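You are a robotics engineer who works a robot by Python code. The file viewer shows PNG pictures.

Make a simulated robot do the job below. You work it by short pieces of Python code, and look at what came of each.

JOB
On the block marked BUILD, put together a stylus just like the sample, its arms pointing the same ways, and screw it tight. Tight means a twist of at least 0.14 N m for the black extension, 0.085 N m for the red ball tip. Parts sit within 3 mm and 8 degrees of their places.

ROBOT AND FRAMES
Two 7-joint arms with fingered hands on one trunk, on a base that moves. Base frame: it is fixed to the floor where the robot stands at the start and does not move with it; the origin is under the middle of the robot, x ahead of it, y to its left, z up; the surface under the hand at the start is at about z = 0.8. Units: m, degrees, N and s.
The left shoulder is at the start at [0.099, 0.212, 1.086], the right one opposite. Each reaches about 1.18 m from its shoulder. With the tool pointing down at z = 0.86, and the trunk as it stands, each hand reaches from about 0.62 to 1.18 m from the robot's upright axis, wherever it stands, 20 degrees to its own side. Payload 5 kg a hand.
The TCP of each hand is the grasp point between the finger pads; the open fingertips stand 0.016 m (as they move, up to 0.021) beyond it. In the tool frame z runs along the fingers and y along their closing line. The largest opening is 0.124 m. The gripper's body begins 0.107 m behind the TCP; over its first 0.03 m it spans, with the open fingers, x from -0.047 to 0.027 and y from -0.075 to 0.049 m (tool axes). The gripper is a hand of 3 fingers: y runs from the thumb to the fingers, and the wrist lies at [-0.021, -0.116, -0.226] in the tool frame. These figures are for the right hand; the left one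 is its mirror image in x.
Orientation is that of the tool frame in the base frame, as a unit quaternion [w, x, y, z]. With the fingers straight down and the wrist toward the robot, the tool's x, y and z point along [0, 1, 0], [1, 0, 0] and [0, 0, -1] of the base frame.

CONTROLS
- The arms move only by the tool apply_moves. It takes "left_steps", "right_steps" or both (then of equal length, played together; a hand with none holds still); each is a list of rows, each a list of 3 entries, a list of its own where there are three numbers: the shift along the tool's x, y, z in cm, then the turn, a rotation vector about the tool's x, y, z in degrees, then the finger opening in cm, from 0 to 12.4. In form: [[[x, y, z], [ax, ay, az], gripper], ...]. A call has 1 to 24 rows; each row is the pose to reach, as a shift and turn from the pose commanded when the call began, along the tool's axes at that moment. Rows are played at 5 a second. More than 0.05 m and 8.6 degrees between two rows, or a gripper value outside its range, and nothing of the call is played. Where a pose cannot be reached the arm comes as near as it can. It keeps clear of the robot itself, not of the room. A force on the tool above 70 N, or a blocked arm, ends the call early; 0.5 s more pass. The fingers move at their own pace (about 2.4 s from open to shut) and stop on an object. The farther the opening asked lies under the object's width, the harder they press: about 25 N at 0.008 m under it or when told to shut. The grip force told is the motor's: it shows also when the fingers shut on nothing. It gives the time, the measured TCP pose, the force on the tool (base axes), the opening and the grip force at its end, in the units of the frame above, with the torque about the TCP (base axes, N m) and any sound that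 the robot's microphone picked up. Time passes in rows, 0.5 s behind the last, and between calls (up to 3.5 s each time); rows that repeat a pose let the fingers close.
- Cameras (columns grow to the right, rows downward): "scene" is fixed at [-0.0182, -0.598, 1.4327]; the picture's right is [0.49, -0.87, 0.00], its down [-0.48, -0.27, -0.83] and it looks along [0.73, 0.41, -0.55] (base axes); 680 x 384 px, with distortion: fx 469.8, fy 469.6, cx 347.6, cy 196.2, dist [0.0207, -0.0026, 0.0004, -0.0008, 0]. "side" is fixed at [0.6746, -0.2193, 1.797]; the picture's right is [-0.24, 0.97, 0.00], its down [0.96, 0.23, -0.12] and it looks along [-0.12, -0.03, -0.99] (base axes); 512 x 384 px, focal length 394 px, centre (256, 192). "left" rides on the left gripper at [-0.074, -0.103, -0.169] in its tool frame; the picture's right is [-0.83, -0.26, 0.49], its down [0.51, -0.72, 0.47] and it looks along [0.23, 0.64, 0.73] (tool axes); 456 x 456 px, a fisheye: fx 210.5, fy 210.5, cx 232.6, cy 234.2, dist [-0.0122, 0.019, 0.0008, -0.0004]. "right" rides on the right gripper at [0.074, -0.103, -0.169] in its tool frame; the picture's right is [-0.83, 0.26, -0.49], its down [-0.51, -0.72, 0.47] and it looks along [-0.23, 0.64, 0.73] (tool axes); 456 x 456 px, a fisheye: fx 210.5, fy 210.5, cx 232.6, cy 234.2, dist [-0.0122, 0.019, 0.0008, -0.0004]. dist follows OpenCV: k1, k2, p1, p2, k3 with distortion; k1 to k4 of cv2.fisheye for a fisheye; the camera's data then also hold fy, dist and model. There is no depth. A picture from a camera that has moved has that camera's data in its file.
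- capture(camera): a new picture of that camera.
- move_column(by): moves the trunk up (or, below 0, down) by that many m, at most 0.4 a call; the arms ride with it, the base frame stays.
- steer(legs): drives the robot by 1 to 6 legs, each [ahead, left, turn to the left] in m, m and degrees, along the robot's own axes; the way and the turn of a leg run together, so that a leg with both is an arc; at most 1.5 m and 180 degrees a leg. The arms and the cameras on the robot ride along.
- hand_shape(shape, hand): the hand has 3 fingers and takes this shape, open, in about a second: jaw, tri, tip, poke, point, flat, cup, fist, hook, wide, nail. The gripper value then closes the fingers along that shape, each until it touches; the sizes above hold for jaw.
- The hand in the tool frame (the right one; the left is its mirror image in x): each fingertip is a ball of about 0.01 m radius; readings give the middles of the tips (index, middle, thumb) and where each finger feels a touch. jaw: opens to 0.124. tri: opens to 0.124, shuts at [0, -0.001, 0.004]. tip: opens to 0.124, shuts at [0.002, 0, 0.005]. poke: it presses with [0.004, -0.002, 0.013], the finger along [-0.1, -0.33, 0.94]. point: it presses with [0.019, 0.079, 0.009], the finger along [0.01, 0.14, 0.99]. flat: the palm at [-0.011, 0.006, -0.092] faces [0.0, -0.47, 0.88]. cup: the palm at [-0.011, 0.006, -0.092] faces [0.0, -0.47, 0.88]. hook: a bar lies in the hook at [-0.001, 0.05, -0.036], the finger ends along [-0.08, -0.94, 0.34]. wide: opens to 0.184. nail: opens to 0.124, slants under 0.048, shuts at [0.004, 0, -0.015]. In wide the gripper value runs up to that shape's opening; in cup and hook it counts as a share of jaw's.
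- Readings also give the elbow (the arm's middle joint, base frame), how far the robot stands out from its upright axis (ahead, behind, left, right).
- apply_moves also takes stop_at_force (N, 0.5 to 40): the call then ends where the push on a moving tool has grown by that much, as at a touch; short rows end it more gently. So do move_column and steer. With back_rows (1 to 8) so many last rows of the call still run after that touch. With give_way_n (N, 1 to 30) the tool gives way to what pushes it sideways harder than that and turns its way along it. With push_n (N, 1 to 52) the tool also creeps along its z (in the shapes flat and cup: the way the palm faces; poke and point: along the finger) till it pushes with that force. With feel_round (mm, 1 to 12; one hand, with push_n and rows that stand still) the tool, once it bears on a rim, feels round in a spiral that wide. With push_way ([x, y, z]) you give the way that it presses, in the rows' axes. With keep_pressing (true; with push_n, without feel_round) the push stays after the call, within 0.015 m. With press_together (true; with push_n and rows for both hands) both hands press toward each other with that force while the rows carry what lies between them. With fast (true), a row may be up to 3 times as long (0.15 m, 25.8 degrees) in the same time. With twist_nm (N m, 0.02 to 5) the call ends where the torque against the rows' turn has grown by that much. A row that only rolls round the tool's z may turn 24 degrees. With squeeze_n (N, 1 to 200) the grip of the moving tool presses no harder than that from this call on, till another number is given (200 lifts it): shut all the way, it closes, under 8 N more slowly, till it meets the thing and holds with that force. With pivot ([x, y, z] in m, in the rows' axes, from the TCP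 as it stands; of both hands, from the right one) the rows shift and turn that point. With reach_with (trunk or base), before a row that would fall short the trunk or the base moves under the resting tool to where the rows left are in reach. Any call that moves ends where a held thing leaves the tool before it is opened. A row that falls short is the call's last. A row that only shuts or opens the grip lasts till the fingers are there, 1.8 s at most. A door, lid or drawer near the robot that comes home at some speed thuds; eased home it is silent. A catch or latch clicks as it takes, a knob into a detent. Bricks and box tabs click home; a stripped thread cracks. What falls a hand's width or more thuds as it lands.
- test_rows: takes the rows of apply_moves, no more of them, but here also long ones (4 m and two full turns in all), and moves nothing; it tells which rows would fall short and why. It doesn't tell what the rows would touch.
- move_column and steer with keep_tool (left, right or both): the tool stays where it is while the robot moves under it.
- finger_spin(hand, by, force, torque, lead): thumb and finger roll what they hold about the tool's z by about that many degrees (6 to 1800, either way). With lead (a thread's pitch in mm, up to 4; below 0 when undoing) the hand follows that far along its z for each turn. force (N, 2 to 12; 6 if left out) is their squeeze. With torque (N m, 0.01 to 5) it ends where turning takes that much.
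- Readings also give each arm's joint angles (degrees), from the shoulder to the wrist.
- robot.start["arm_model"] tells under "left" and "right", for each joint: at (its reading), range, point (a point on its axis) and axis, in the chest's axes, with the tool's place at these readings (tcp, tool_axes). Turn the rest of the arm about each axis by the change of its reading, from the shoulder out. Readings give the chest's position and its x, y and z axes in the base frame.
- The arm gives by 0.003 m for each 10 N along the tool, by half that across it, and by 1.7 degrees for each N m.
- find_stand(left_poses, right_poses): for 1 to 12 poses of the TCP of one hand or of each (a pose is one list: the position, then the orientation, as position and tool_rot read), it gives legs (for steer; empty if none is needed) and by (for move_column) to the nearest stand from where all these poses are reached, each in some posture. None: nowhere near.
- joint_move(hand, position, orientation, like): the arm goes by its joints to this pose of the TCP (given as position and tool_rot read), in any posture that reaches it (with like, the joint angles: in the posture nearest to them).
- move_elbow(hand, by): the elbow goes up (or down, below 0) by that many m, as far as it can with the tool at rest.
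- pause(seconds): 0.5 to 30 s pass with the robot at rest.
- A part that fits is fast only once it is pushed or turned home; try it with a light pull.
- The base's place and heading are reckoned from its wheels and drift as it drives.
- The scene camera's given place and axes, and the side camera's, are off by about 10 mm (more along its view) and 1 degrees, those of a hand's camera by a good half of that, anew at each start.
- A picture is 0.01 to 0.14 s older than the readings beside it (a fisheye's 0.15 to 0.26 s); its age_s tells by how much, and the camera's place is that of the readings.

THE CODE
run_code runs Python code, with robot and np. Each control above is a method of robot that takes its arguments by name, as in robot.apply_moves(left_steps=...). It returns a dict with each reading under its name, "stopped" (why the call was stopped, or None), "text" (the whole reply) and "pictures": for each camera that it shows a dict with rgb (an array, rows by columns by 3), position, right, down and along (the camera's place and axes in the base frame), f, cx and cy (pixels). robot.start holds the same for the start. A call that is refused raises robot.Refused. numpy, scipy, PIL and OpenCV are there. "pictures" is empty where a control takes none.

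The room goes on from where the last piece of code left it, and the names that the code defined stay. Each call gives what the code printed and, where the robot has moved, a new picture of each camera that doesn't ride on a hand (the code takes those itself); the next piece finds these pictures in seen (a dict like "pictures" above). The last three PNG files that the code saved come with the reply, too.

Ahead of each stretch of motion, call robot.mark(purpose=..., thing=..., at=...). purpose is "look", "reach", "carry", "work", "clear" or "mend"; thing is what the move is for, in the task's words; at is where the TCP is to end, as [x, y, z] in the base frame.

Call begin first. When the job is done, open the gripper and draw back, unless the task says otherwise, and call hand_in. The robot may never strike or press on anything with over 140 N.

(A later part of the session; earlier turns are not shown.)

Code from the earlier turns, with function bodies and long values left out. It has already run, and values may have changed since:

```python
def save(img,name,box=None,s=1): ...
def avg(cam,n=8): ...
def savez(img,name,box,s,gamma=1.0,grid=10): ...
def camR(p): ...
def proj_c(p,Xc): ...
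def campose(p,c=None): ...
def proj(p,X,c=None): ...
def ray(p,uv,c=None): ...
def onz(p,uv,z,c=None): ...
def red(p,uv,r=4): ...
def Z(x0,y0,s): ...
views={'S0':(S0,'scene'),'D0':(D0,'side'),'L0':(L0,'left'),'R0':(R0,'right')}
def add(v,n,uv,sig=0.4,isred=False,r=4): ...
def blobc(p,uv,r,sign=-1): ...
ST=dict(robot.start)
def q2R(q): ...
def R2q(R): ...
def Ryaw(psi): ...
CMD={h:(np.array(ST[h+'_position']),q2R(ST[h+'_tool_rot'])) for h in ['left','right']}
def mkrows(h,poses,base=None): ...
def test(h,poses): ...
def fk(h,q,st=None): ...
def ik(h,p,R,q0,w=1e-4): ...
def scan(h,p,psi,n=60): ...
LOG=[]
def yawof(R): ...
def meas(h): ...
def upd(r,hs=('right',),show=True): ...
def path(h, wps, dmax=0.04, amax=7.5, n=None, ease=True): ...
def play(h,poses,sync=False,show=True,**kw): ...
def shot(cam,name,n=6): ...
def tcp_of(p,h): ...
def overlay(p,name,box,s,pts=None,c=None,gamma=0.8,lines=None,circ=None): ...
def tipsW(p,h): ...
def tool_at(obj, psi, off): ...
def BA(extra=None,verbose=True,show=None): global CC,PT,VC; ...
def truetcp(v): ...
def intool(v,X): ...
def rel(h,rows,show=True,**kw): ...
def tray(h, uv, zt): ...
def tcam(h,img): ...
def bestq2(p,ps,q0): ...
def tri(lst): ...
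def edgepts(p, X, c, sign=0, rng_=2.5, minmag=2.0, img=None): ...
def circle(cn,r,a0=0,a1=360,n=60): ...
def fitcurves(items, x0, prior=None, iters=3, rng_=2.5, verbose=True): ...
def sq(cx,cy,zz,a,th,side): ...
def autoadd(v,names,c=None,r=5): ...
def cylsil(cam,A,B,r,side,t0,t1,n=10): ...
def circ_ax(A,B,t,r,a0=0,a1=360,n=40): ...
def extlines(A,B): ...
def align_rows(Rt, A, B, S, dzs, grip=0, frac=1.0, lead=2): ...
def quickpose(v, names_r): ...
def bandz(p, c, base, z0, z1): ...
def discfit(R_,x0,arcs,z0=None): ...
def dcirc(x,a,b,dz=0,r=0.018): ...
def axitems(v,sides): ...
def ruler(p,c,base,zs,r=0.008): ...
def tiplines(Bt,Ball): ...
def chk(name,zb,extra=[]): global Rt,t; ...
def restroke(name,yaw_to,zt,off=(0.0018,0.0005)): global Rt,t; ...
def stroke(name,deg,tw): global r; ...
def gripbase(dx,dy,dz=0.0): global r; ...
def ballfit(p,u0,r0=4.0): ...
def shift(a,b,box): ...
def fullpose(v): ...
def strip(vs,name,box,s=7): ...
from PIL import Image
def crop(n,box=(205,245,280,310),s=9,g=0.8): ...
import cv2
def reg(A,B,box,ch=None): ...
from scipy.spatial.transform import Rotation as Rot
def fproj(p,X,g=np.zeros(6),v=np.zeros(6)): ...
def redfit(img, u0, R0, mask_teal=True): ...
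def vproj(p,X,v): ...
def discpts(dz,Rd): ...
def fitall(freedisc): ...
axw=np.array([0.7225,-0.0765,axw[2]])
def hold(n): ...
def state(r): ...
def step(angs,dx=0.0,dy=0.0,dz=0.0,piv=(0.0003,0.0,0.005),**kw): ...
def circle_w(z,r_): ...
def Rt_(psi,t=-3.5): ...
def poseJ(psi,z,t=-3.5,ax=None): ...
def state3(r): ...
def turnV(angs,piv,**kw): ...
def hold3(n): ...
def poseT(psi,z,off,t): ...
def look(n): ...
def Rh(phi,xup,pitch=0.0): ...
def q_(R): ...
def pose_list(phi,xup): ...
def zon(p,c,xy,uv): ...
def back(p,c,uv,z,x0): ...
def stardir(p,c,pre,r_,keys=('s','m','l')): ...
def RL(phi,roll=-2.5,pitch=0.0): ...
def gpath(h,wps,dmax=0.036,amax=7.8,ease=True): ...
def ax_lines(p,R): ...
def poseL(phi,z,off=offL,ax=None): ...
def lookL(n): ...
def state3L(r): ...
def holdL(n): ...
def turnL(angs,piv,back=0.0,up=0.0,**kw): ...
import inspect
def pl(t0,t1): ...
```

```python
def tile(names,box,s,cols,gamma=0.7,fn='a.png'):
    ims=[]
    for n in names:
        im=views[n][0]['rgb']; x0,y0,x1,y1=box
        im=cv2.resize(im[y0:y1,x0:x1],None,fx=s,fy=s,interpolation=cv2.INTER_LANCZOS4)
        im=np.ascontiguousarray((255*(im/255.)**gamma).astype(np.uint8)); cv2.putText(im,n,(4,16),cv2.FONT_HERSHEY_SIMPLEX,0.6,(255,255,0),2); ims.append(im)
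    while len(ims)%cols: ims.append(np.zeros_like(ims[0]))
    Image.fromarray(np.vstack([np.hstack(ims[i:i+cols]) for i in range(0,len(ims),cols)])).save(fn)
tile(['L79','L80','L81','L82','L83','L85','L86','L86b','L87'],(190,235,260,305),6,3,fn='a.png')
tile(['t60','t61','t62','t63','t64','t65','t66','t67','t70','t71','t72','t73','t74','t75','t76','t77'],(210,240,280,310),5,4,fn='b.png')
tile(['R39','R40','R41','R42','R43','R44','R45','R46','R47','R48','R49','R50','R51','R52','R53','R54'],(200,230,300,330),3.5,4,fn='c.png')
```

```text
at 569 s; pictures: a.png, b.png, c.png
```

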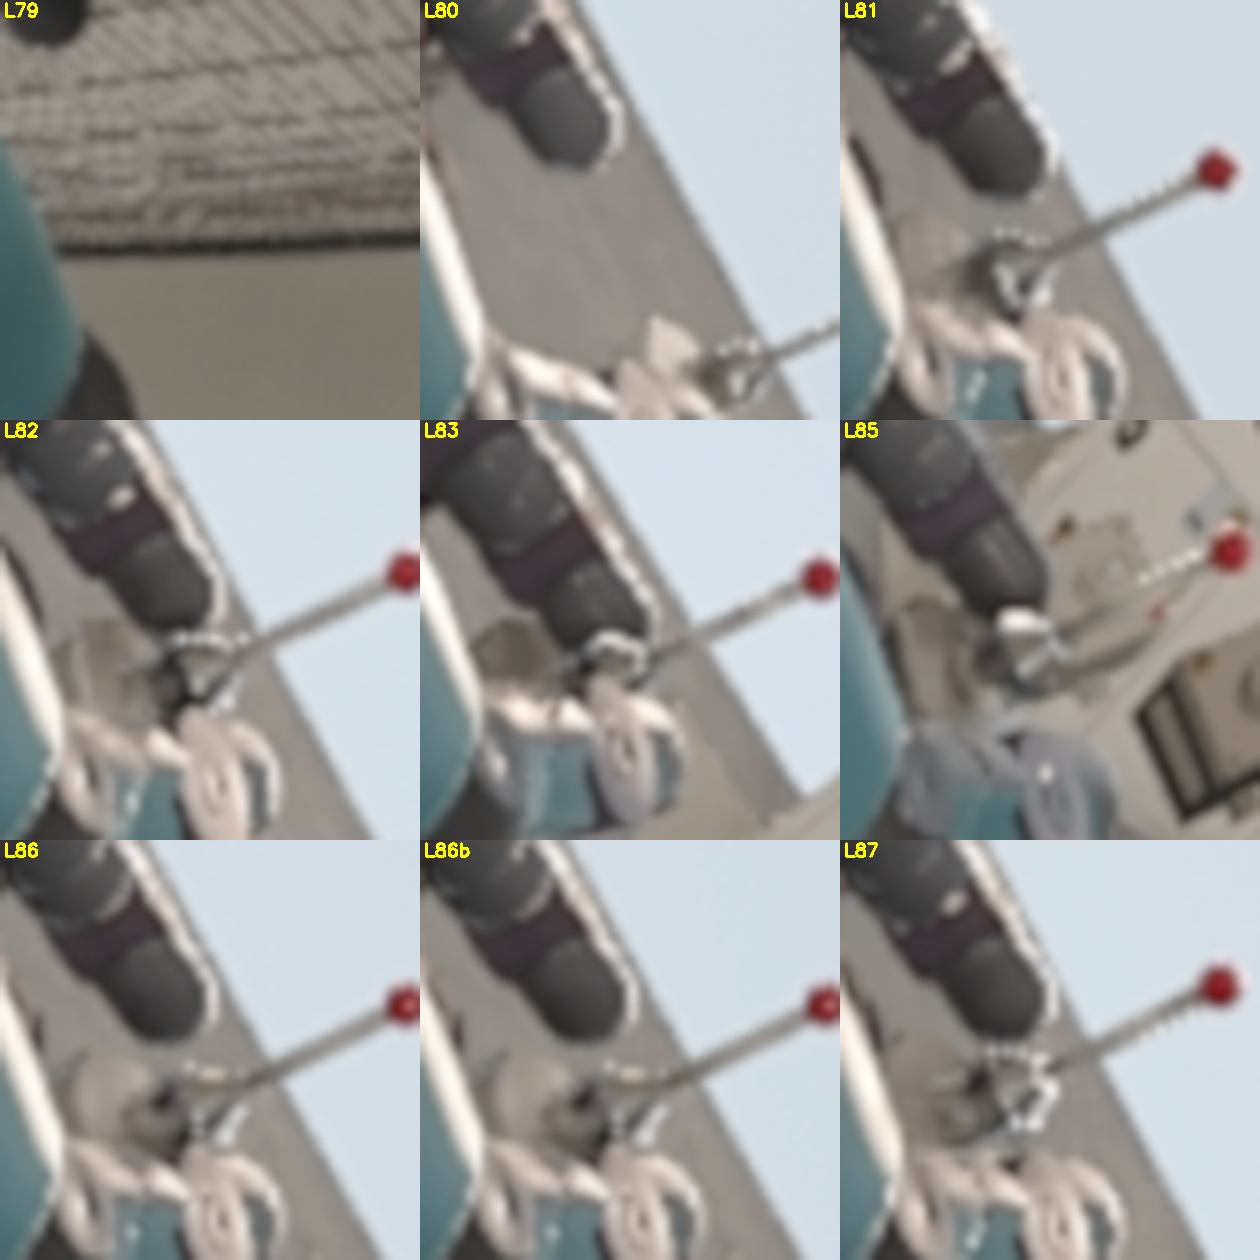

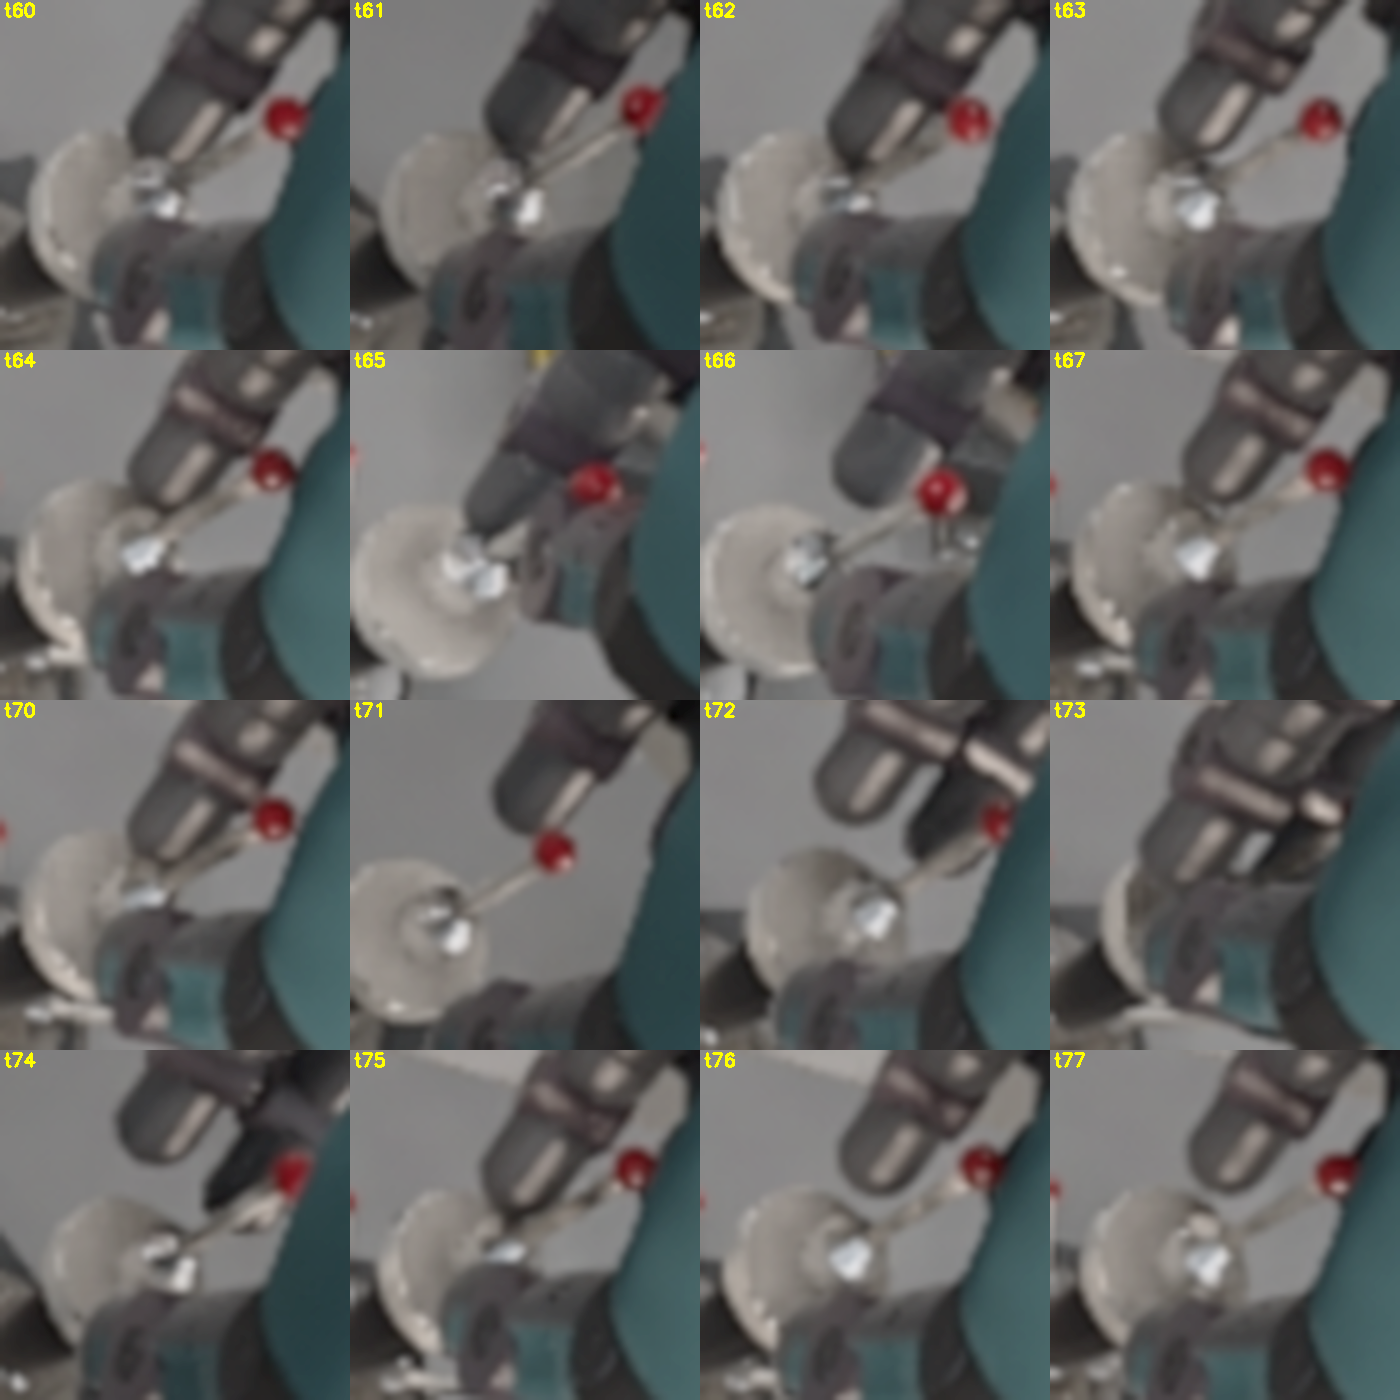

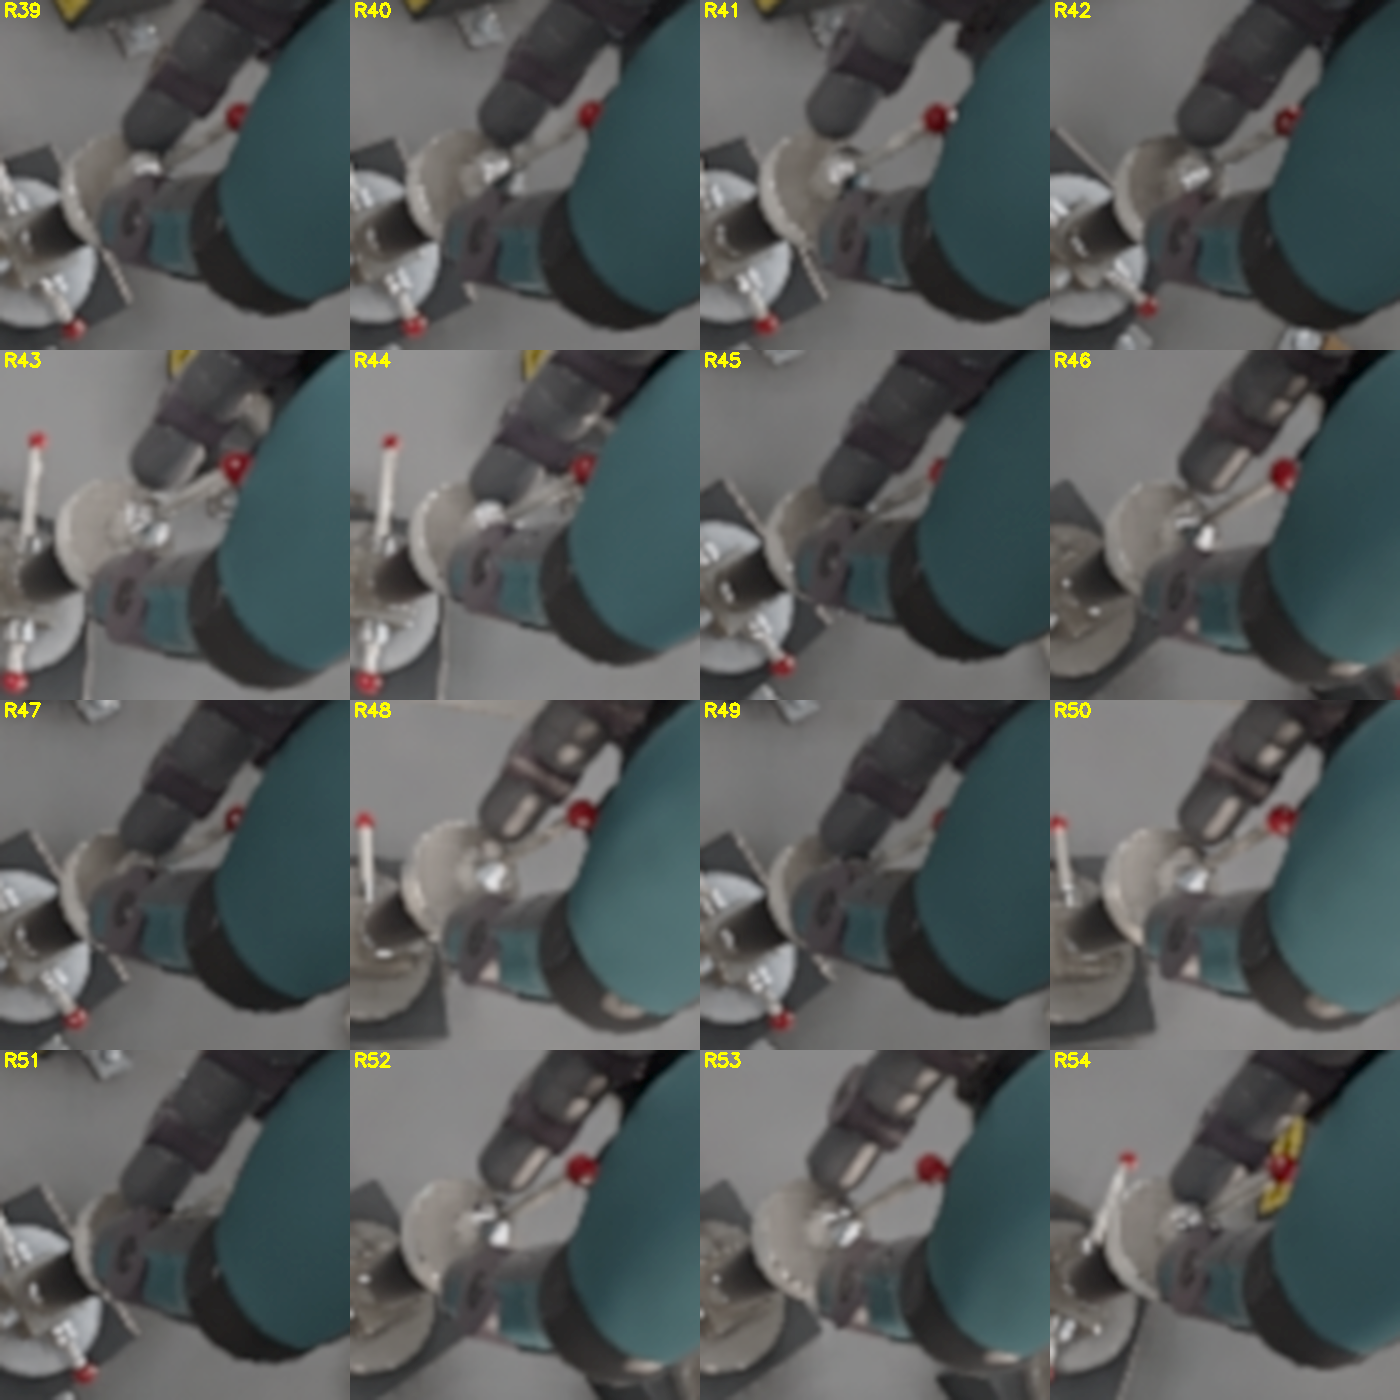

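```python
for n in ['L80','L81','L82','L83','L85','L86','L86b','L87','Lv1']:
    st=views[n][0]['st']; R=q2R(st['left_tool_rot'])
    print(n,st['clock'],np.round(np.array(st['left_position'])*1000-[722.5,-76.5,0],1),'phi %.1f'%np.degrees(np.arctan2(R[1,2],R[0,2])),st['left_gripper_width'])
def tile2(items,half,s,cols,fn,lo=20,hi=200):
    ims=[]
    for n,(cx,cy) in items:
        im=views[n][0]['rgb'][cy-half:cy+half,cx-half:cx+half].astype(np.float32)
        im=cv2.resize(im,None,fx=s,fy=s,interpolation=cv2.INTER_CUBIC)
        im=np.ascontiguousarray(np.clip((im-lo)/(hi-lo)*255,0,255).astype(np.uint8)); cv2.putText(im,n,(4,16),cv2.FONT_HERSHEY_SIMPLEX,0.6,(255,255,0),2); ims.append(im)
    while len(ims)%cols: ims.append(np.zeros_like(ims[0]))
    Image.fromarray(np.vstack([np.hstack(ims[i:i+cols]) for i in range(0,len(ims),cols)])).save(fn)
tile2([('L80',(241,297)),('L81',(217,280)),('L82',(222,278)),('L85',(219,274)),('L86',(222,279)),('L87',(217,276))],18,13,3,'a.png')
```

```text
L80 519.0 [-33.6  63.4 951.7] phi -61.8 0.0398
L81 520.8 [ -0.3   3.7 945.5] phi -61.8 0.0252
L82 524.2 [ -2.2   2.7 940.3] phi -61.8 0.0197
L83 530.9 [  0.2   3.  940.7] phi -73.3 0.0079
L85 552.8 [  0.7   2.6 941.1] phi -106.3 0.0256
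L86 555.0 [  0.1   4.5 943.3] phi -64.1 0.0256
L86b 555.0 [  0.1   4.5 943.3] phi -64.1 0.0256
L87 565.7 [  2.   -3.1 941.3] phi -59.8 0.0269
Lv1 568.9 [  3.3  -7.7 946.5] phi -60.3 0.006
at 569 s; pictures: a.png
```

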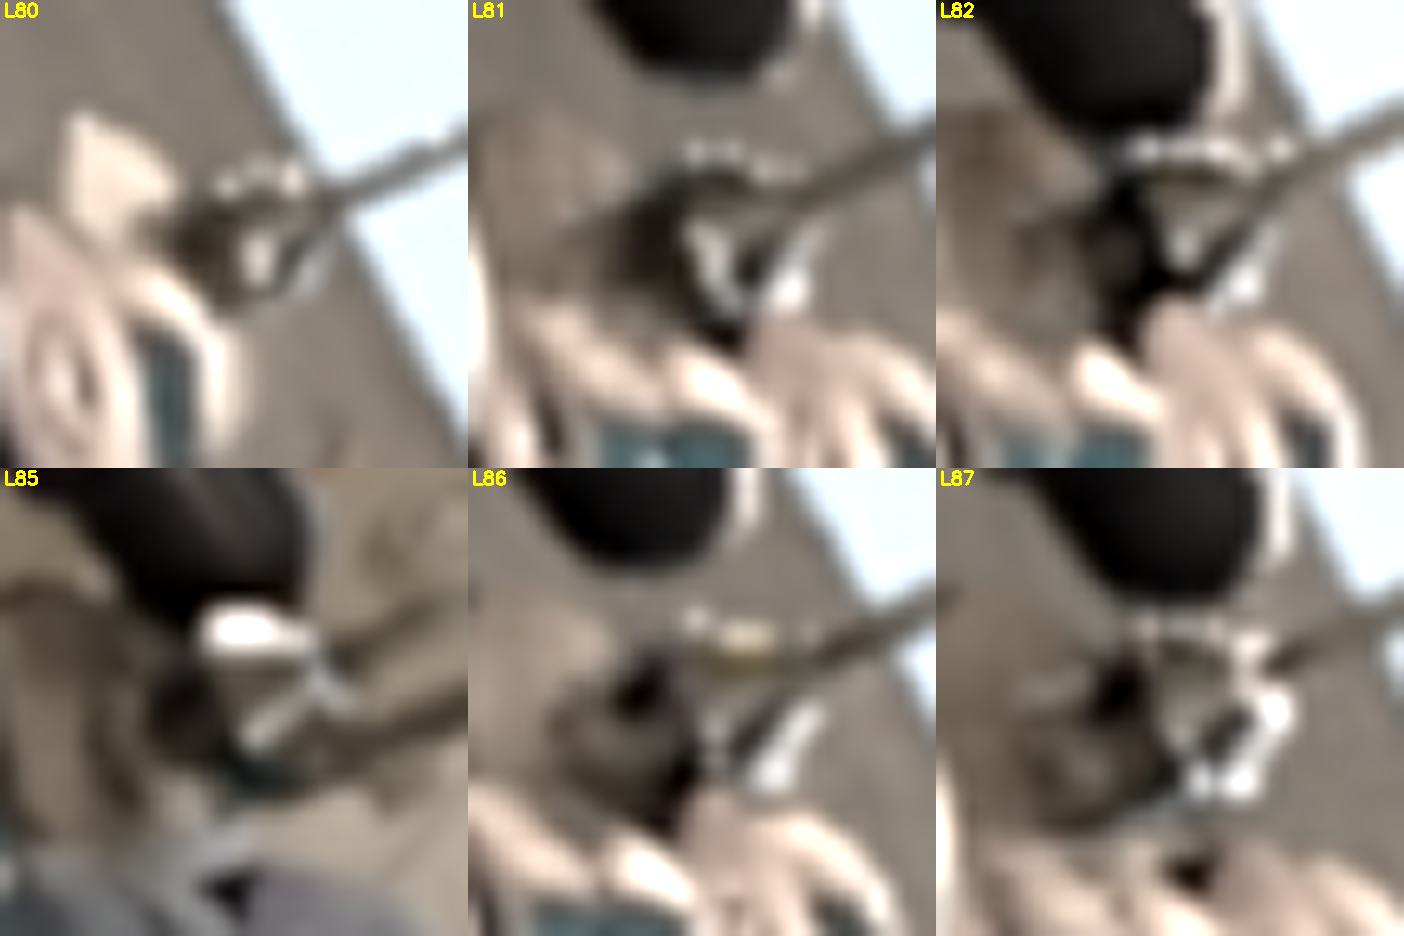

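```python
import linecache
for n in ['S36','S39','S52','S53','S79','S80','S81','S82','S83','S85','S86','S87','Sv1']:
    p=views[n][0]
    try:
        u=red(p,red(p,(312.3,144.3),3),3); us=proj(p,[0.91,-0.006,0.984],CC['scene'])[0]
        print(n,p['st']['clock'],np.round(u,2),zon(p,CC['scene'],axw,u),end=' | ')
        us=red(p,red(p,(329,110),4),3); print('sample',np.round(us,2))
    except Exception as e: print(n,e)
tile(['S0','S31','S39','S52','S53','S79','S80','S87'],(295,100,345,200),7,4,gamma=0.8,fn='a.png')
print([k for k in PT])
```

```text
S36 208.4 [313.6  144.27] (np.float64(0.9853999999999961), array([-1.34,  0.08])) | sample [330.65 108.83]
S39 215.1 [311.09 140.13] (np.float64(0.995399999999995), array([ 0.95, -0.05])) | sample [333.65 108.45]
S52 342.3 [312.48 144.46] (np.float64(0.9850999999999961), array([-0.22,  0.01])) | sample [331.47 111.62]
S53 367.0 [312.45 144.4 ] (np.float64(0.9851999999999961), array([-0.19,  0.03])) | sample [331.6  111.83]
S79 514.7 [312.44 144.87] (np.float64(0.9840999999999962), array([-0.15,  0.03])) | sample [330.63 108.84]
S80 519.0 [312.41 144.88] (np.float64(0.9840999999999962), array([-0.12,  0.02])) | sample [330.66 108.86]
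S81 520.8 [312.4  144.84] (np.float64(0.9841999999999962), array([-0.11,  0.01])) | sample [330.65 108.86]
S82 524.2 [312.35 144.9 ] (np.float64(0.9840999999999962), array([-0.06, -0.01])) | sample [330.63 108.82]
S83 530.9 [312.38 144.93] (np.float64(0.9839999999999962), array([-0.09,  0.  ])) | sample [330.65 108.85]
S85 552.8 [312.55 144.79] (np.float64(0.9842999999999962), array([-0.26,  0.02])) | sample [330.66 108.82]
S86 555.0 [312.34 144.81] (np.float64(0.9842999999999962), array([-0.06,  0.  ])) | sample [330.65 108.83]
S87 565.7 [312.37 144.79] (np.float64(0.9842999999999962), array([-0.09,  0.02])) | sample [330.65 108.83]
Sv1 568.9 [312.36 144.91] (np.float64(0.9840999999999962), array([-0.07, -0.01])) | sample [330.66 108.84]
['b2_l', 'b2_m', 'b2_s', 'b_back', 'b_left', 'b_lug', 'b_near', 'b_nearb', 'b_plate', 'b_right', 'blk', 'bu_h', 'bu_l', 'bu_m', 'bu_s', 'disc', 'e_top', 'ext_face', 'ext_top', 'rk1', 'rk2', 'sa_l', 'sa_m', 'sa_s', 'sa_top', 'st_h', 'st_l', 'st_m', 'st_s', 'tipball']
at 569 s; pictures: a.png
```

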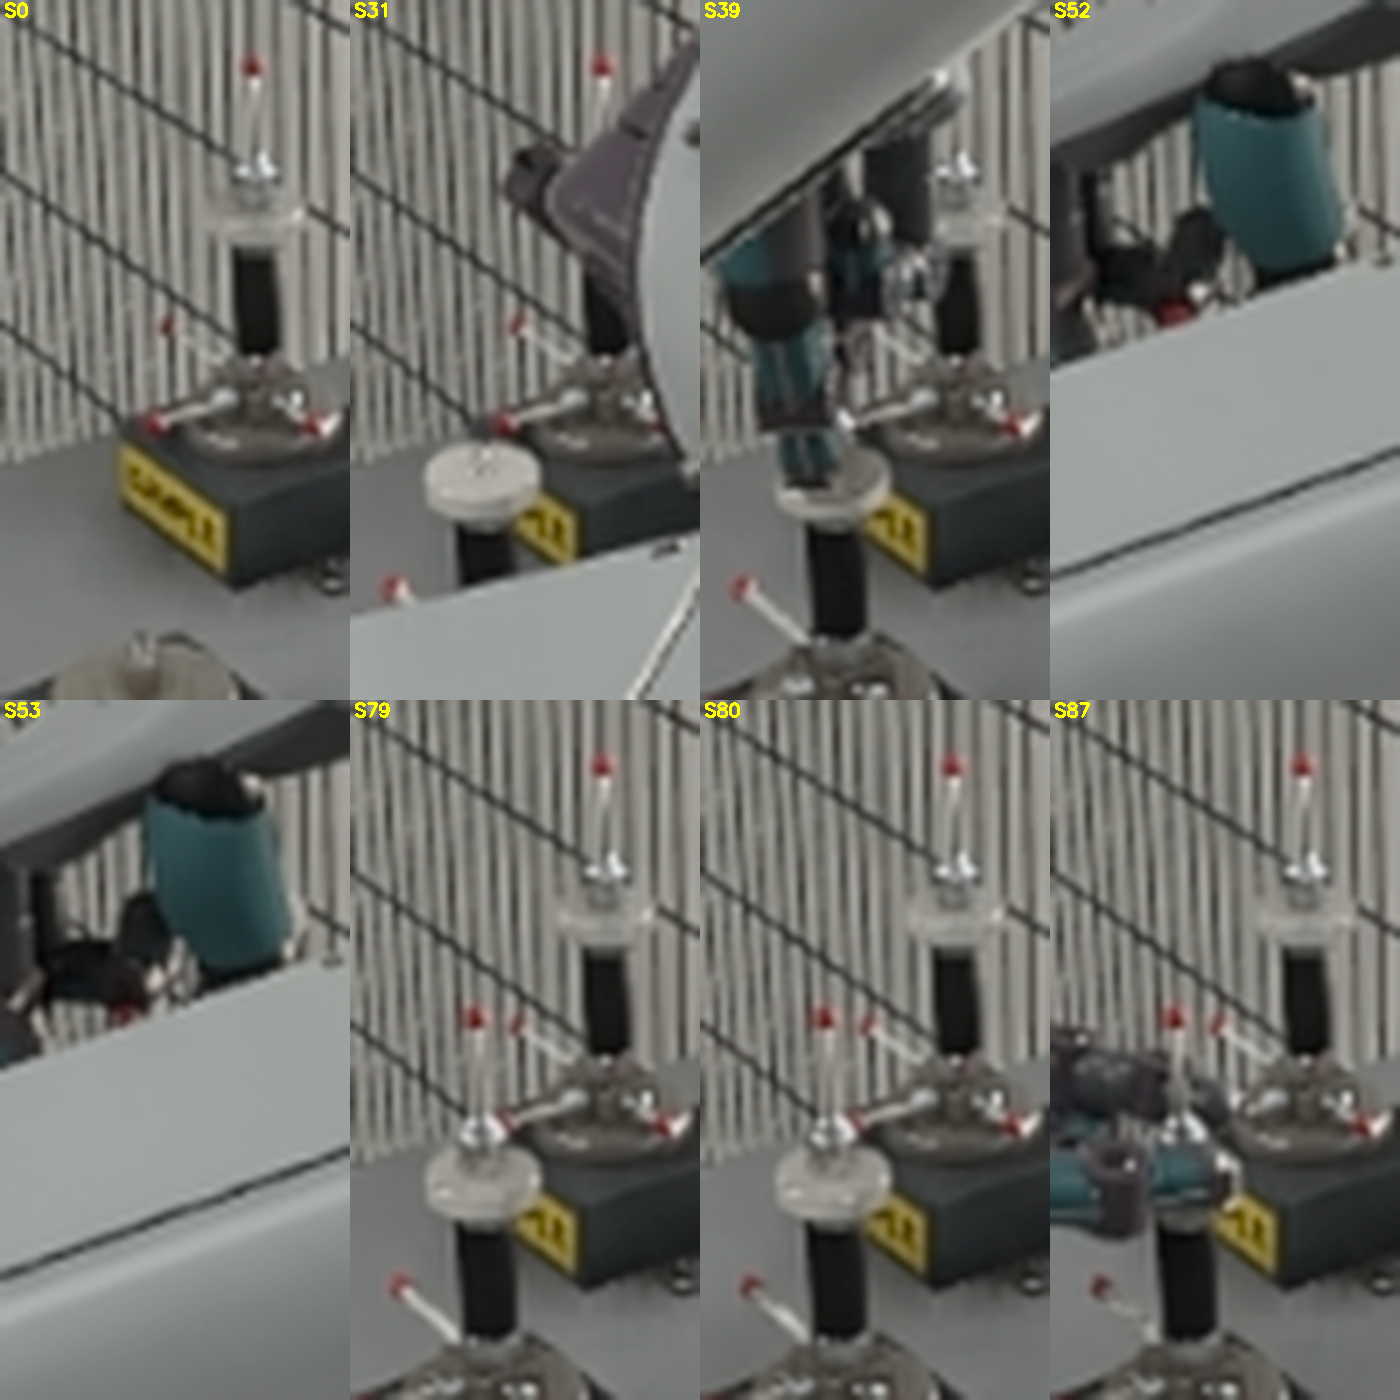

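```python
res_h={}
for v in ['R39','R40','R41','R42','R43','R46','R48','R50','R52','R53','R54','t60','t61','t62','t63','t64','t66','t67','t70','t71','t71b','t72','t74','t75','t76','t77','t78']:
    try:
        p=views[v][0]; T=tcam('right',p['rgb'])
        t_,Rt__=tcp_of(p,'right')
        it=lambda X: Rt__.T@(np.array(X)-t_)
        c0=it([axw[0],axw[1],0.9235]); b0=it([axw[0],axw[1],0.984]); ax_=(c0-b0)/np.linalg.norm(c0-b0)
        u=proj(T,b0,CC['right'])[0]; ur=red(p,red(p,u,7),6); ub=ballfit(p,ur)
        x=np.zeros(2)
        f1=lambda x:circ_ax(c0+[x[0],x[1],0],c0+[x[0],x[1],0]+ax_,0,0.018,-75,-15,16); f2=lambda x:circ_ax(c0+[x[0],x[1],0],c0+[x[0],x[1],0]+ax_,0,0.018,-5,15,6)
        # start from the ball's offset
        J=np.c_[(proj(T,b0+[.001,0,0],CC['right'])[0]-u),(proj(T,b0+[0,.001,0],CC['right'])[0]-u)]
        xb=np.linalg.solve(J,ub-u)/1000
        x=fitcurves([(T,CC['right'],f1,0),(T,CC['right'],f2,0)],xb,prior=lambda x:(x-xb)/0.0015,verbose=False,rng_=1.8)
        dv=proj(T,b0-ax_*0.001,CC['right'])[0]-u; u2=proj(T,b0+[x[0],x[1],0],CC['right'])[0]
        n_=np.array([-dv[1],dv[0]])/np.linalg.norm(dv)
        print(v,p.get('st',{}).get('clock'),'yaw %.0f z %.4f'%(yawof(Rt__),t_[2]),'ball-fit h %.2f lat %.2f'%((ub-u2)@dv/(dv@dv),(ub-u2)@n_),'centroid h %.2f'%((ur-u2)@dv/(dv@dv)),np.round(x*1000,1))
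    except Exception as e: print(v,'err',e)
```

```text
R39 215.1 yaw 18 z 0.9514 ball-fit h -3.04 lat 1.44 centroid h -3.53 [-2.2  6.2]
R40 217.1 yaw 18 z 0.9499 ball-fit h -1.41 lat 0.69 centroid h -2.46 [-2.5  5.8]
R41 259.3 yaw 18 z 0.9493 ball-fit h 1.07 lat -0.41 centroid h 0.81 [-2.3  1.3]
R42 283.1 yaw -5 z 0.9484 ball-fit h -0.30 lat -0.92 centroid h 1.03 [-1.2  0.2]
R43 285.7 yaw 50 z 0.9474 ball-fit h 0.95 lat -0.22 centroid h 0.31 [ 1.3 -0.8]
R46 303.1 yaw 95 z 0.9493 ball-fit h 1.13 lat -0.25 centroid h 0.64 [-0.8 -0.4]
R48 317.4 yaw 130 z 0.9488 ball-fit h 0.89 lat -0.20 centroid h 0.34 [0.3 0.4]
R50 330.2 yaw 125 z 0.9490 ball-fit h 0.55 lat -0.01 centroid h -0.60 [ 0.8 -0. ]
R52 342.3 yaw 100 z 0.9494 ball-fit h 1.12 lat 0.16 centroid h 1.44 [2.3 0.1]
R53 367.0 yaw 100 z 0.9492 ball-fit h 0.84 lat 0.25 centroid h 0.85 [2.1 0.3]
R54 371.3 yaw 65 z 0.9489 ball-fit h 1.51 lat -0.63 centroid h 0.69 [-0.  -0.4]
t60 374.8 yaw 115 z 0.9466 ball-fit h 0.16 lat 0.32 centroid h -0.12 [ 0.3 -0.5]
t61 398.6 yaw 79 z 0.9453 ball-fit h 0.42 lat 0.01 centroid h 0.58 [ 0.1 -1. ]
t62 400.8 yaw 115 z 0.9512 ball-fit h 1.49 lat 0.37 centroid h 0.08 [ 0.8 -0.1]
t63 425.4 yaw 115 z 0.9508 ball-fit h 0.62 lat 0.21 centroid h -0.39 [1.  0.1]
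t64 427.3 yaw 135 z 0.9506 ball-fit h 1.02 lat 0.58 centroid h -0.14 [-0.5  1.9]
t66 434.9 yaw 51 z 0.9554 ball-fit h 2.64 lat -1.66 centroid h 1.57 [ 0.1 -1.3]
t67 439.3 yaw 138 z 0.9493 ball-fit h 0.37 lat -0.14 centroid h -0.25 [0.8 0.2]
t70 455.9 yaw 138 z 0.9492 ball-fit h 0.22 lat -0.22 centroid h -0.70 [-0.9 -1.5]
t71 469.6 yaw 90 z 0.9680 ball-fit h 1.04 lat 0.61 centroid h 1.04 [0.8 0.8]
t71b 469.6 yaw 90 z 0.9680 ball-fit h 0.98 lat 0.65 centroid h 1.02 [0.8 0.8]
t72 473.4 yaw 128 z 0.9511 ball-fit h 0.63 lat 0.73 centroid h -1.45 [ 0.7 -0.3]
t74 482.9 yaw 94 z 0.9524 ball-fit h 0.34 lat 0.53 centroid h -0.03 [ 0.5 -2.1]
t75 488.2 yaw 138 z 0.9508 ball-fit h 0.42 lat -0.52 centroid h -0.17 [-1.1  0.2]
t76 492.2 yaw 138 z 0.9495 ball-fit h 0.13 lat -0.44 centroid h -0.78 [ 1.4 -1.2]
t77 504.6 yaw 138 z 0.9487 ball-fit h -0.12 lat 0.27 centroid h -0.81 [-0.2  1.3]
t78 510.5 yaw 138 z 0.9562 ball-fit h 0.80 lat -0.23 centroid h 0.39 [ 2.4 -0.1]
at 569 s; pictures: none, as the robot has not moved
```

```python
def redm(n):
    im=views[n][0]['rgb'].astype(float); lin=(im/255)**2.2
    return im[...,0]-(im[...,1]+im[...,2])/2, lin[...,0]-(lin[...,1]+lin[...,2])/2
for n in ['S52','S53','S79','S80','S82','S87','Sv1']:
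    a,l=redm(n); print(n); print(np.round(l[140:150,309:317]*1000).astype(int))
print(views['S52'][0]['rgb'][141:150,306:320,2])
tile2([(n,(312,145)) for n in ['S52','S53','S79','S80','S87','Sv1']],8,26,3,'a.png',lo=0,hi=220)
```

```text
S52
[[  1   1   1   1   1   1   6  10]
 [  1   1   1   2   2   6  32  42]
 [  1   1   2   4   4   6  26  37]
 [  1   2   6  12  14   7  11  14]
 [  2   4  21  42  56  33  10  13]
 [ 10   6  23  45  48  49  29  12]
 [ 15  12  27  49  68  53  21  -2]
 [  6   8  24  33  27   9  -4 -13]
 [ -9  -7  -9  -9 -11 -13 -17 -17]
 [-15 -19 -19 -17 -17 -17 -17 -19]]
S53
[[  0   1   0   1   1   2   9  49]
 [  0   0   1   0   1   2   5  22]
 [  0   1   1   1   1   2   2   6]
 [  2   1   2   4   6   4   2   7]
 [ 15   8  12  17  23  22   6  10]
 [ 16  11  26  24  27  39  15   2]
 [ 12   9  19  26  37  25   6 -11]
 [  3   3  13  13   7  -4 -13 -19]
 [ -7 -11 -11  -9 -11 -13 -17 -17]
 [-20 -15 -17 -19 -17 -21 -19 -19]]
S79
[[ 15   6  16  12  11  15  10   3]
 [ 18   5  15  12  16  17  10   6]
 [ 18   7  31  28  27  28  14   8]
 [ 22  13  74  75  68  68  28  10]
 [ 29  22  93  84 116 136  48  17]
 [ 30  30  92  76  90 155  63  27]
 [ 26  25  68  53  67  98  51  29]
 [ 19  17  53  72 104  60  31  21]
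 [ 16  12  26  35  49  28  20  16]
 [ 14   8  15  20  35  25  14  12]]
S80
[[ 13   5  16  11  11  13   7   3]
 [ 14   6  18  13  14  18  12   5]
 [ 14   7  31  31  29  26  13   7]
 [ 23  13  75  76  70  66  29   9]
 [ 29  22  97  84 117 138  50  18]
 [ 34  32  96  79  90 152  63  28]
 [ 28  25  69  57  70  96  51  29]
 [ 17  16  56  77 110  64  31  22]
 [ 12   9  25  35  54  33  20  15]
 [ 10   7  16  24  36  25  17  14]]
S82
[[ 13   6  16  12  11  15   8   3]
 [ 18   8  18  14  14  16   9   6]
 [ 14   7  32  31  28  29  17   8]
 [ 21  14  75  83  73  67  26   9]
 [ 28  24 106  97 116 140  46  17]
 [ 33  36 108  87 104 174  60  28]
 [ 29  30  74  59  67 103  52  30]
 [ 22  19  59  73 100  64  31  25]
 [ 17  12  28  40  62  34  19  17]
 [ 14  10  17  22  41  24  20  13]]
S87
[[ 13   6  16  11  11  18   8   3]
 [ 14   6  14  16  15  16  12   4]
 [ 18   7  33  33  30  29  14   7]
 [ 25  14  79  86  75  71  26   9]
 [ 32  24 105 100 129 133  45  18]
 [ 32  32  99  85  92 143  60  29]
 [ 26  25  70  56  67  93  47  29]
 [ 19  14  51  72 101  61  32  23]
 [ 16  10  23  37  49  33  20  15]
 [ 15  10  16  19  36  25  21  14]]
Sv1
[[ 13   6  15  10  13  15  11   4]
 [ 14   6  16  15  14  18  12   6]
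 [ 16   6  33  31  31  30  14   7]
 [ 22  14  82  84  72  63  23   7]
 [ 29  25 116 109 127 141  43  16]
 [ 33  36 124 121 116 180  65  28]
 [ 27  27  80  67  87 110  56  30]
 [ 20  17  61  83 127  65  35  24]
 [ 13  11  26  39  69  31  20  17]
 [ 13   7  15  21  43  23  18  15]]
[[ 14  16  17  20  20  19  19  17  36 136 184 117  58  54]
 [ 16  15  15  18  14  10  13  10  18  91 138  65  54  28]
 [ 35  19  14  13  11   8  11  13   8  31  68  76 117  69]
 [106  62  40  17   9  19  26  37  32  22  71 127 132 112]
 [116  79  84  59  12  21  28  32  53  73 116 145 144 142]
 [115  77  88 101  42  45  62  94 116 138 145 144 143 143]
 [113  78  85 110 104 130 142 144 145 145 143 143 143 143]
 [118 110 122 144 145 146 145 144 143 143 143 143 143 143]
 [141 146 146 145 144 143 143 144 143 143 143 143 143 143]]
at 569 s; pictures: a.png
```

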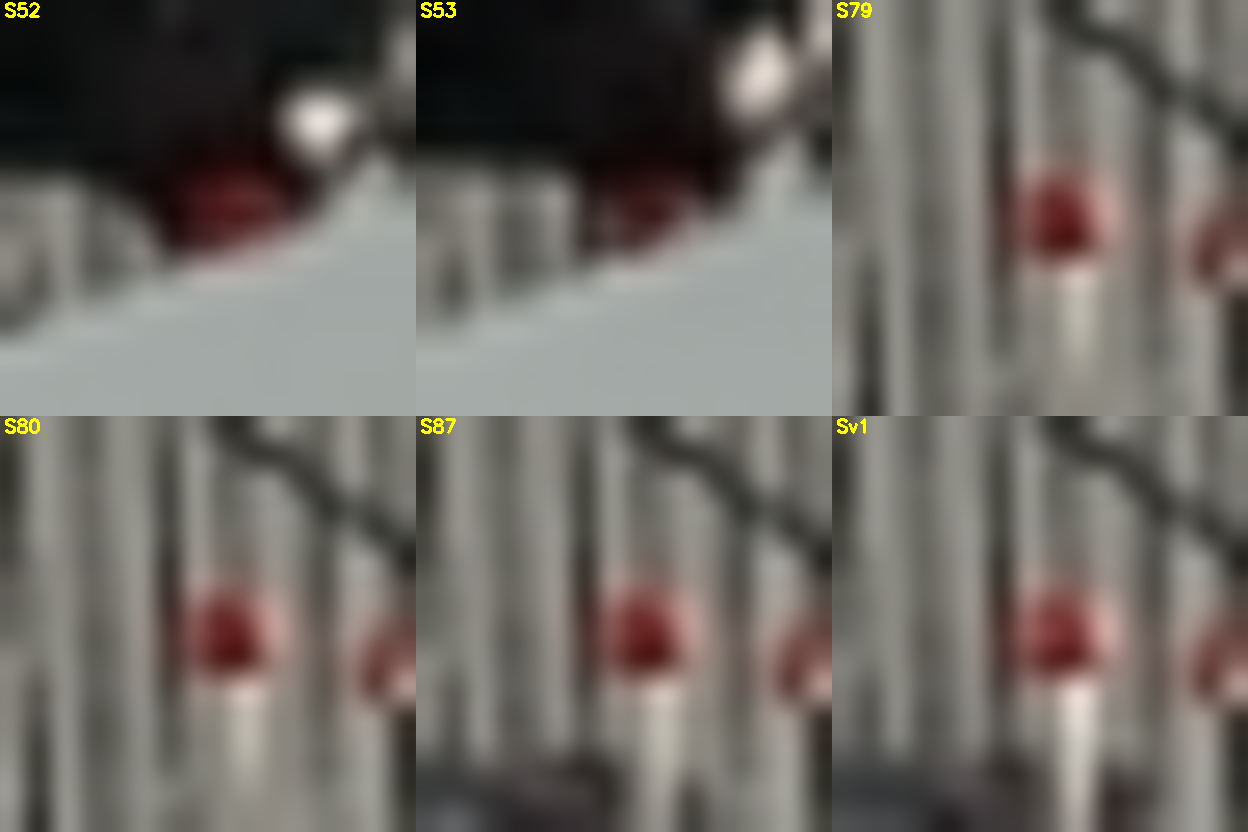

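```python
def RLV(pitch,yaw,roll):
    # pitch 0: level (tool x down), 90: fingers down; yaw: heading of tool y; roll: thumb side lower by so many degrees
    y=np.array([np.cos(np.radians(yaw)),np.sin(np.radians(yaw)),0.]); f=np.array([y[1],-y[0],0.]); dn=np.array([0,0,-1.])
    a=np.radians(pitch); z=f*np.cos(a)+dn*np.sin(a); x=np.cross(y,z)
    return Rot.from_rotvec(f*np.radians(-roll)).as_matrix()@np.c_[x,y,z]
print(np.round(RLV(0,30,-2.5),3)); print(np.round(RLV(0,30,2.5),3)); print(np.round(CMD['left'][1],3)); print(np.round(RLV(90,0,0),3),np.round(Ryaw(0),3))
print(ST['left_joint angles'],[ (j['range']) for j in robot.start['arm_model']['left']['joints']] if 'joints' in robot.start['arm_model']['left'] else robot.start['arm_model']['left'])
```

```text
[[ 0.038  0.865  0.5  ]
 [ 0.022  0.5   -0.866]
 [-0.999  0.044 -0.   ]]
[[-0.038  0.865  0.5  ]
 [-0.022  0.5   -0.866]
 [-0.999 -0.044  0.   ]]
[[-0.038  0.865  0.5  ]
 [-0.022  0.5   -0.866]
 [-0.999 -0.044  0.   ]]
[[ 0.  1.  0.]
 [ 1.  0. -0.]
 [-0.  0. -1.]] [[-0.  1.  0.]
 [ 1.  0.  0.]
 [ 0.  0. -1.]]
[60.4, 11.2, -44.1, 124.2, -17.3, -54.6, 127.8] {'at': [120.99, 20.83, -48.01, 100.22, 51.73, -115.17, 55.6], 'range': [[-66.0, 170.0], [-23.0, 147.0], [-147.0, 147.0], [2.0, 144.0], [-164.0, 164.0], [-115.0, 115.0], [-172.0, 172.0]], 'point': [[0.02, 0.1279, 0.0], [0.02, 0.2117, 0.0], [0.135, 0.2628, 0.0691], [0.3991, 0.3569, 0.2557], [0.3901, 0.2595, 0.3639], [0.3126, 0.0353, 0.5479], [0.3652, 0.0353, 0.532]], 'axis': [[0.0, -1.0, 0.0], [-0.5149, 0.0, 0.8573], [-0.8012, -0.3556, -0.4812], [0.5866, -0.6253, -0.5146], [0.2582, 0.7467, -0.613], [-0.2393, -0.5653, -0.7894], [-0.9569, -0.0003, 0.2903]], 'slides': [False, False, False, False, False, False, False], 'tcp': [0.5391, 0.014, 0.434], 'tool_axes': [[-0.0004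, 1.0, -0.0003], [0.8077, 0.0005, 0.5895], [0.5895, 0.0, -0.8077]]}
at 569 s; pictures: none, as the robot has not moved
```

```python
offV=np.array([-0.0017,-0.0018,0.0042])
def poseV(yaw,zp,pitch=90,roll=-3.0,off=None,ax=None):
    off=offV if off is None else off; ax=axw if ax is None else ax
    R=RLV(pitch,yaw,roll); return np.array([ax[0],ax[1],zp])-R@np.array(off),R
def swing(yaw1,zend=0.9470,g=3.0,gend=2.2):
    p0,R_=CMD['left']; P=[(p0+[0,0,0.001],R_,g),(p0+[0,0,0.003],R_,g),(p0+[0,0,0.005],R_,g)]
    off0=R_.T@(np.array([axw[0],axw[1],p0[2]])-p0)
    v=np.array([0.3,0.6,0.85]+[1]*11+[0.85,0.6,0.3]); s=np.cumsum(v)/v.sum()
    for e in s:
        zp=(p0[2]+0.005)*(1-e)+zend*e+0.005*np.sin(np.pi*e)
        p,R=poseV(30+(yaw1-30)*e,zp,90*e,2.5-5.5*e,off0*(1-e)+offV*e); P.append((p,R,g if e<0.9 else gend))
    return P
for y1 in (30,10,-10,-30):
    P=swing(y1); print('yaw',y1,len(P))
    P2=P+[(*poseV(y1-a,0.9438),2.2) for a in (8,16,24,32)]
    test('left',P2)
```

```text
yaw 30 20
every row is in reach
left fingertips at the last pose, as now bent (base frame): [[0.73, -0.081, 0.946], [0.719, -0.063, 1.019], [0.715, -0.073, 0.946]]
yaw 10 20
every row is in reach
left fingertips at the last pose, as now bent (base frame): [[0.728, -0.083, 0.946], [0.724, -0.063, 1.019], [0.717, -0.071, 0.946]]
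yaw -10 20
every row is in reach
left fingertips at the last pose, as now bent (base frame): [[0.726, -0.084, 0.946], [0.729, -0.064, 1.019], [0.719, -0.069, 0.946]]
yaw -30 20
every row is in reach
left fingertips at the last pose, as now bent (base frame): [[0.723, -0.085, 0.946], [0.733, -0.066, 1.019], [0.722, -0.068, 0.946]]
at 569 s; pictures: scene, side
```

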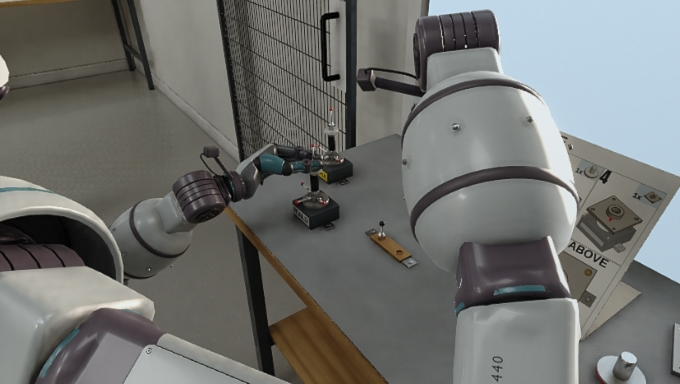

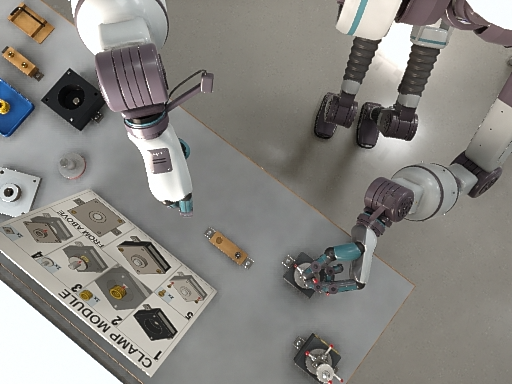

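```python
P=swing(15,zend=0.948)
robot.mark(purpose='mend',thing='red ball tip',at=[float(v) for v in np.round(P[-1][0],4)])
r=play('left',P[:3],show=False); state3L(r)
if not r.get('left_touch') or not any(r['left_touch']):
    r=play('left',P[3:],show=False,stop_at_force=10); 
    print(r['stopped'],r['left_position'],r['left_ft_force'],r['left_joint angles'],r.get('left_touch'),r['left_fingertips'],r['left_gripper_width'])
    print('cmd',CMD['left'][0], 'rot err',np.degrees(Rot.from_matrix(CMD['left'][1].T@meas('left')[1]).as_rotvec()))
    L=shot('left','Lv2',10); S=shot('scene','Sv2',12)
    savez(L['rgb'],'a.png',(170,235,265,325),10,0.8); savez(S['rgb'],'b.png',(285,125,345,190),15,0.8)
    print({k:r[k] for k in r if 'sound' in k or 'hear' in k})
```

```text
pos [0.7248, -0.0778, 0.9463] phi -59.9 Ftool [ 0.4 -0.2 -0.1] M [0.01, -0.02, -0.01] 
  centres [[-0.003, 0.0189, 0.0041], [0.0119, -0.004, -0.0652], [0.0011, -0.0223, 0.0031]] 
  touch None grip 0.0 w 0.0251 stopped None
None [0.7245, -0.075, 0.9515] [0.0, 0.8, 0.3] [122.5, 10.3, -75.8, 104.0, 48.7, -112.3, 94.6] None [[-0.002, 0.0204, 0.0052], [0.0115, -0.0038, -0.057], [-0.0004, -0.0221, 0.0032]] 0.0203
cmd [ 0.7236 -0.0744  0.9523] rot err [0.2745 0.2078 0.2125]
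{}
at 574 s; pictures: scene, side, a.png, b.png
```

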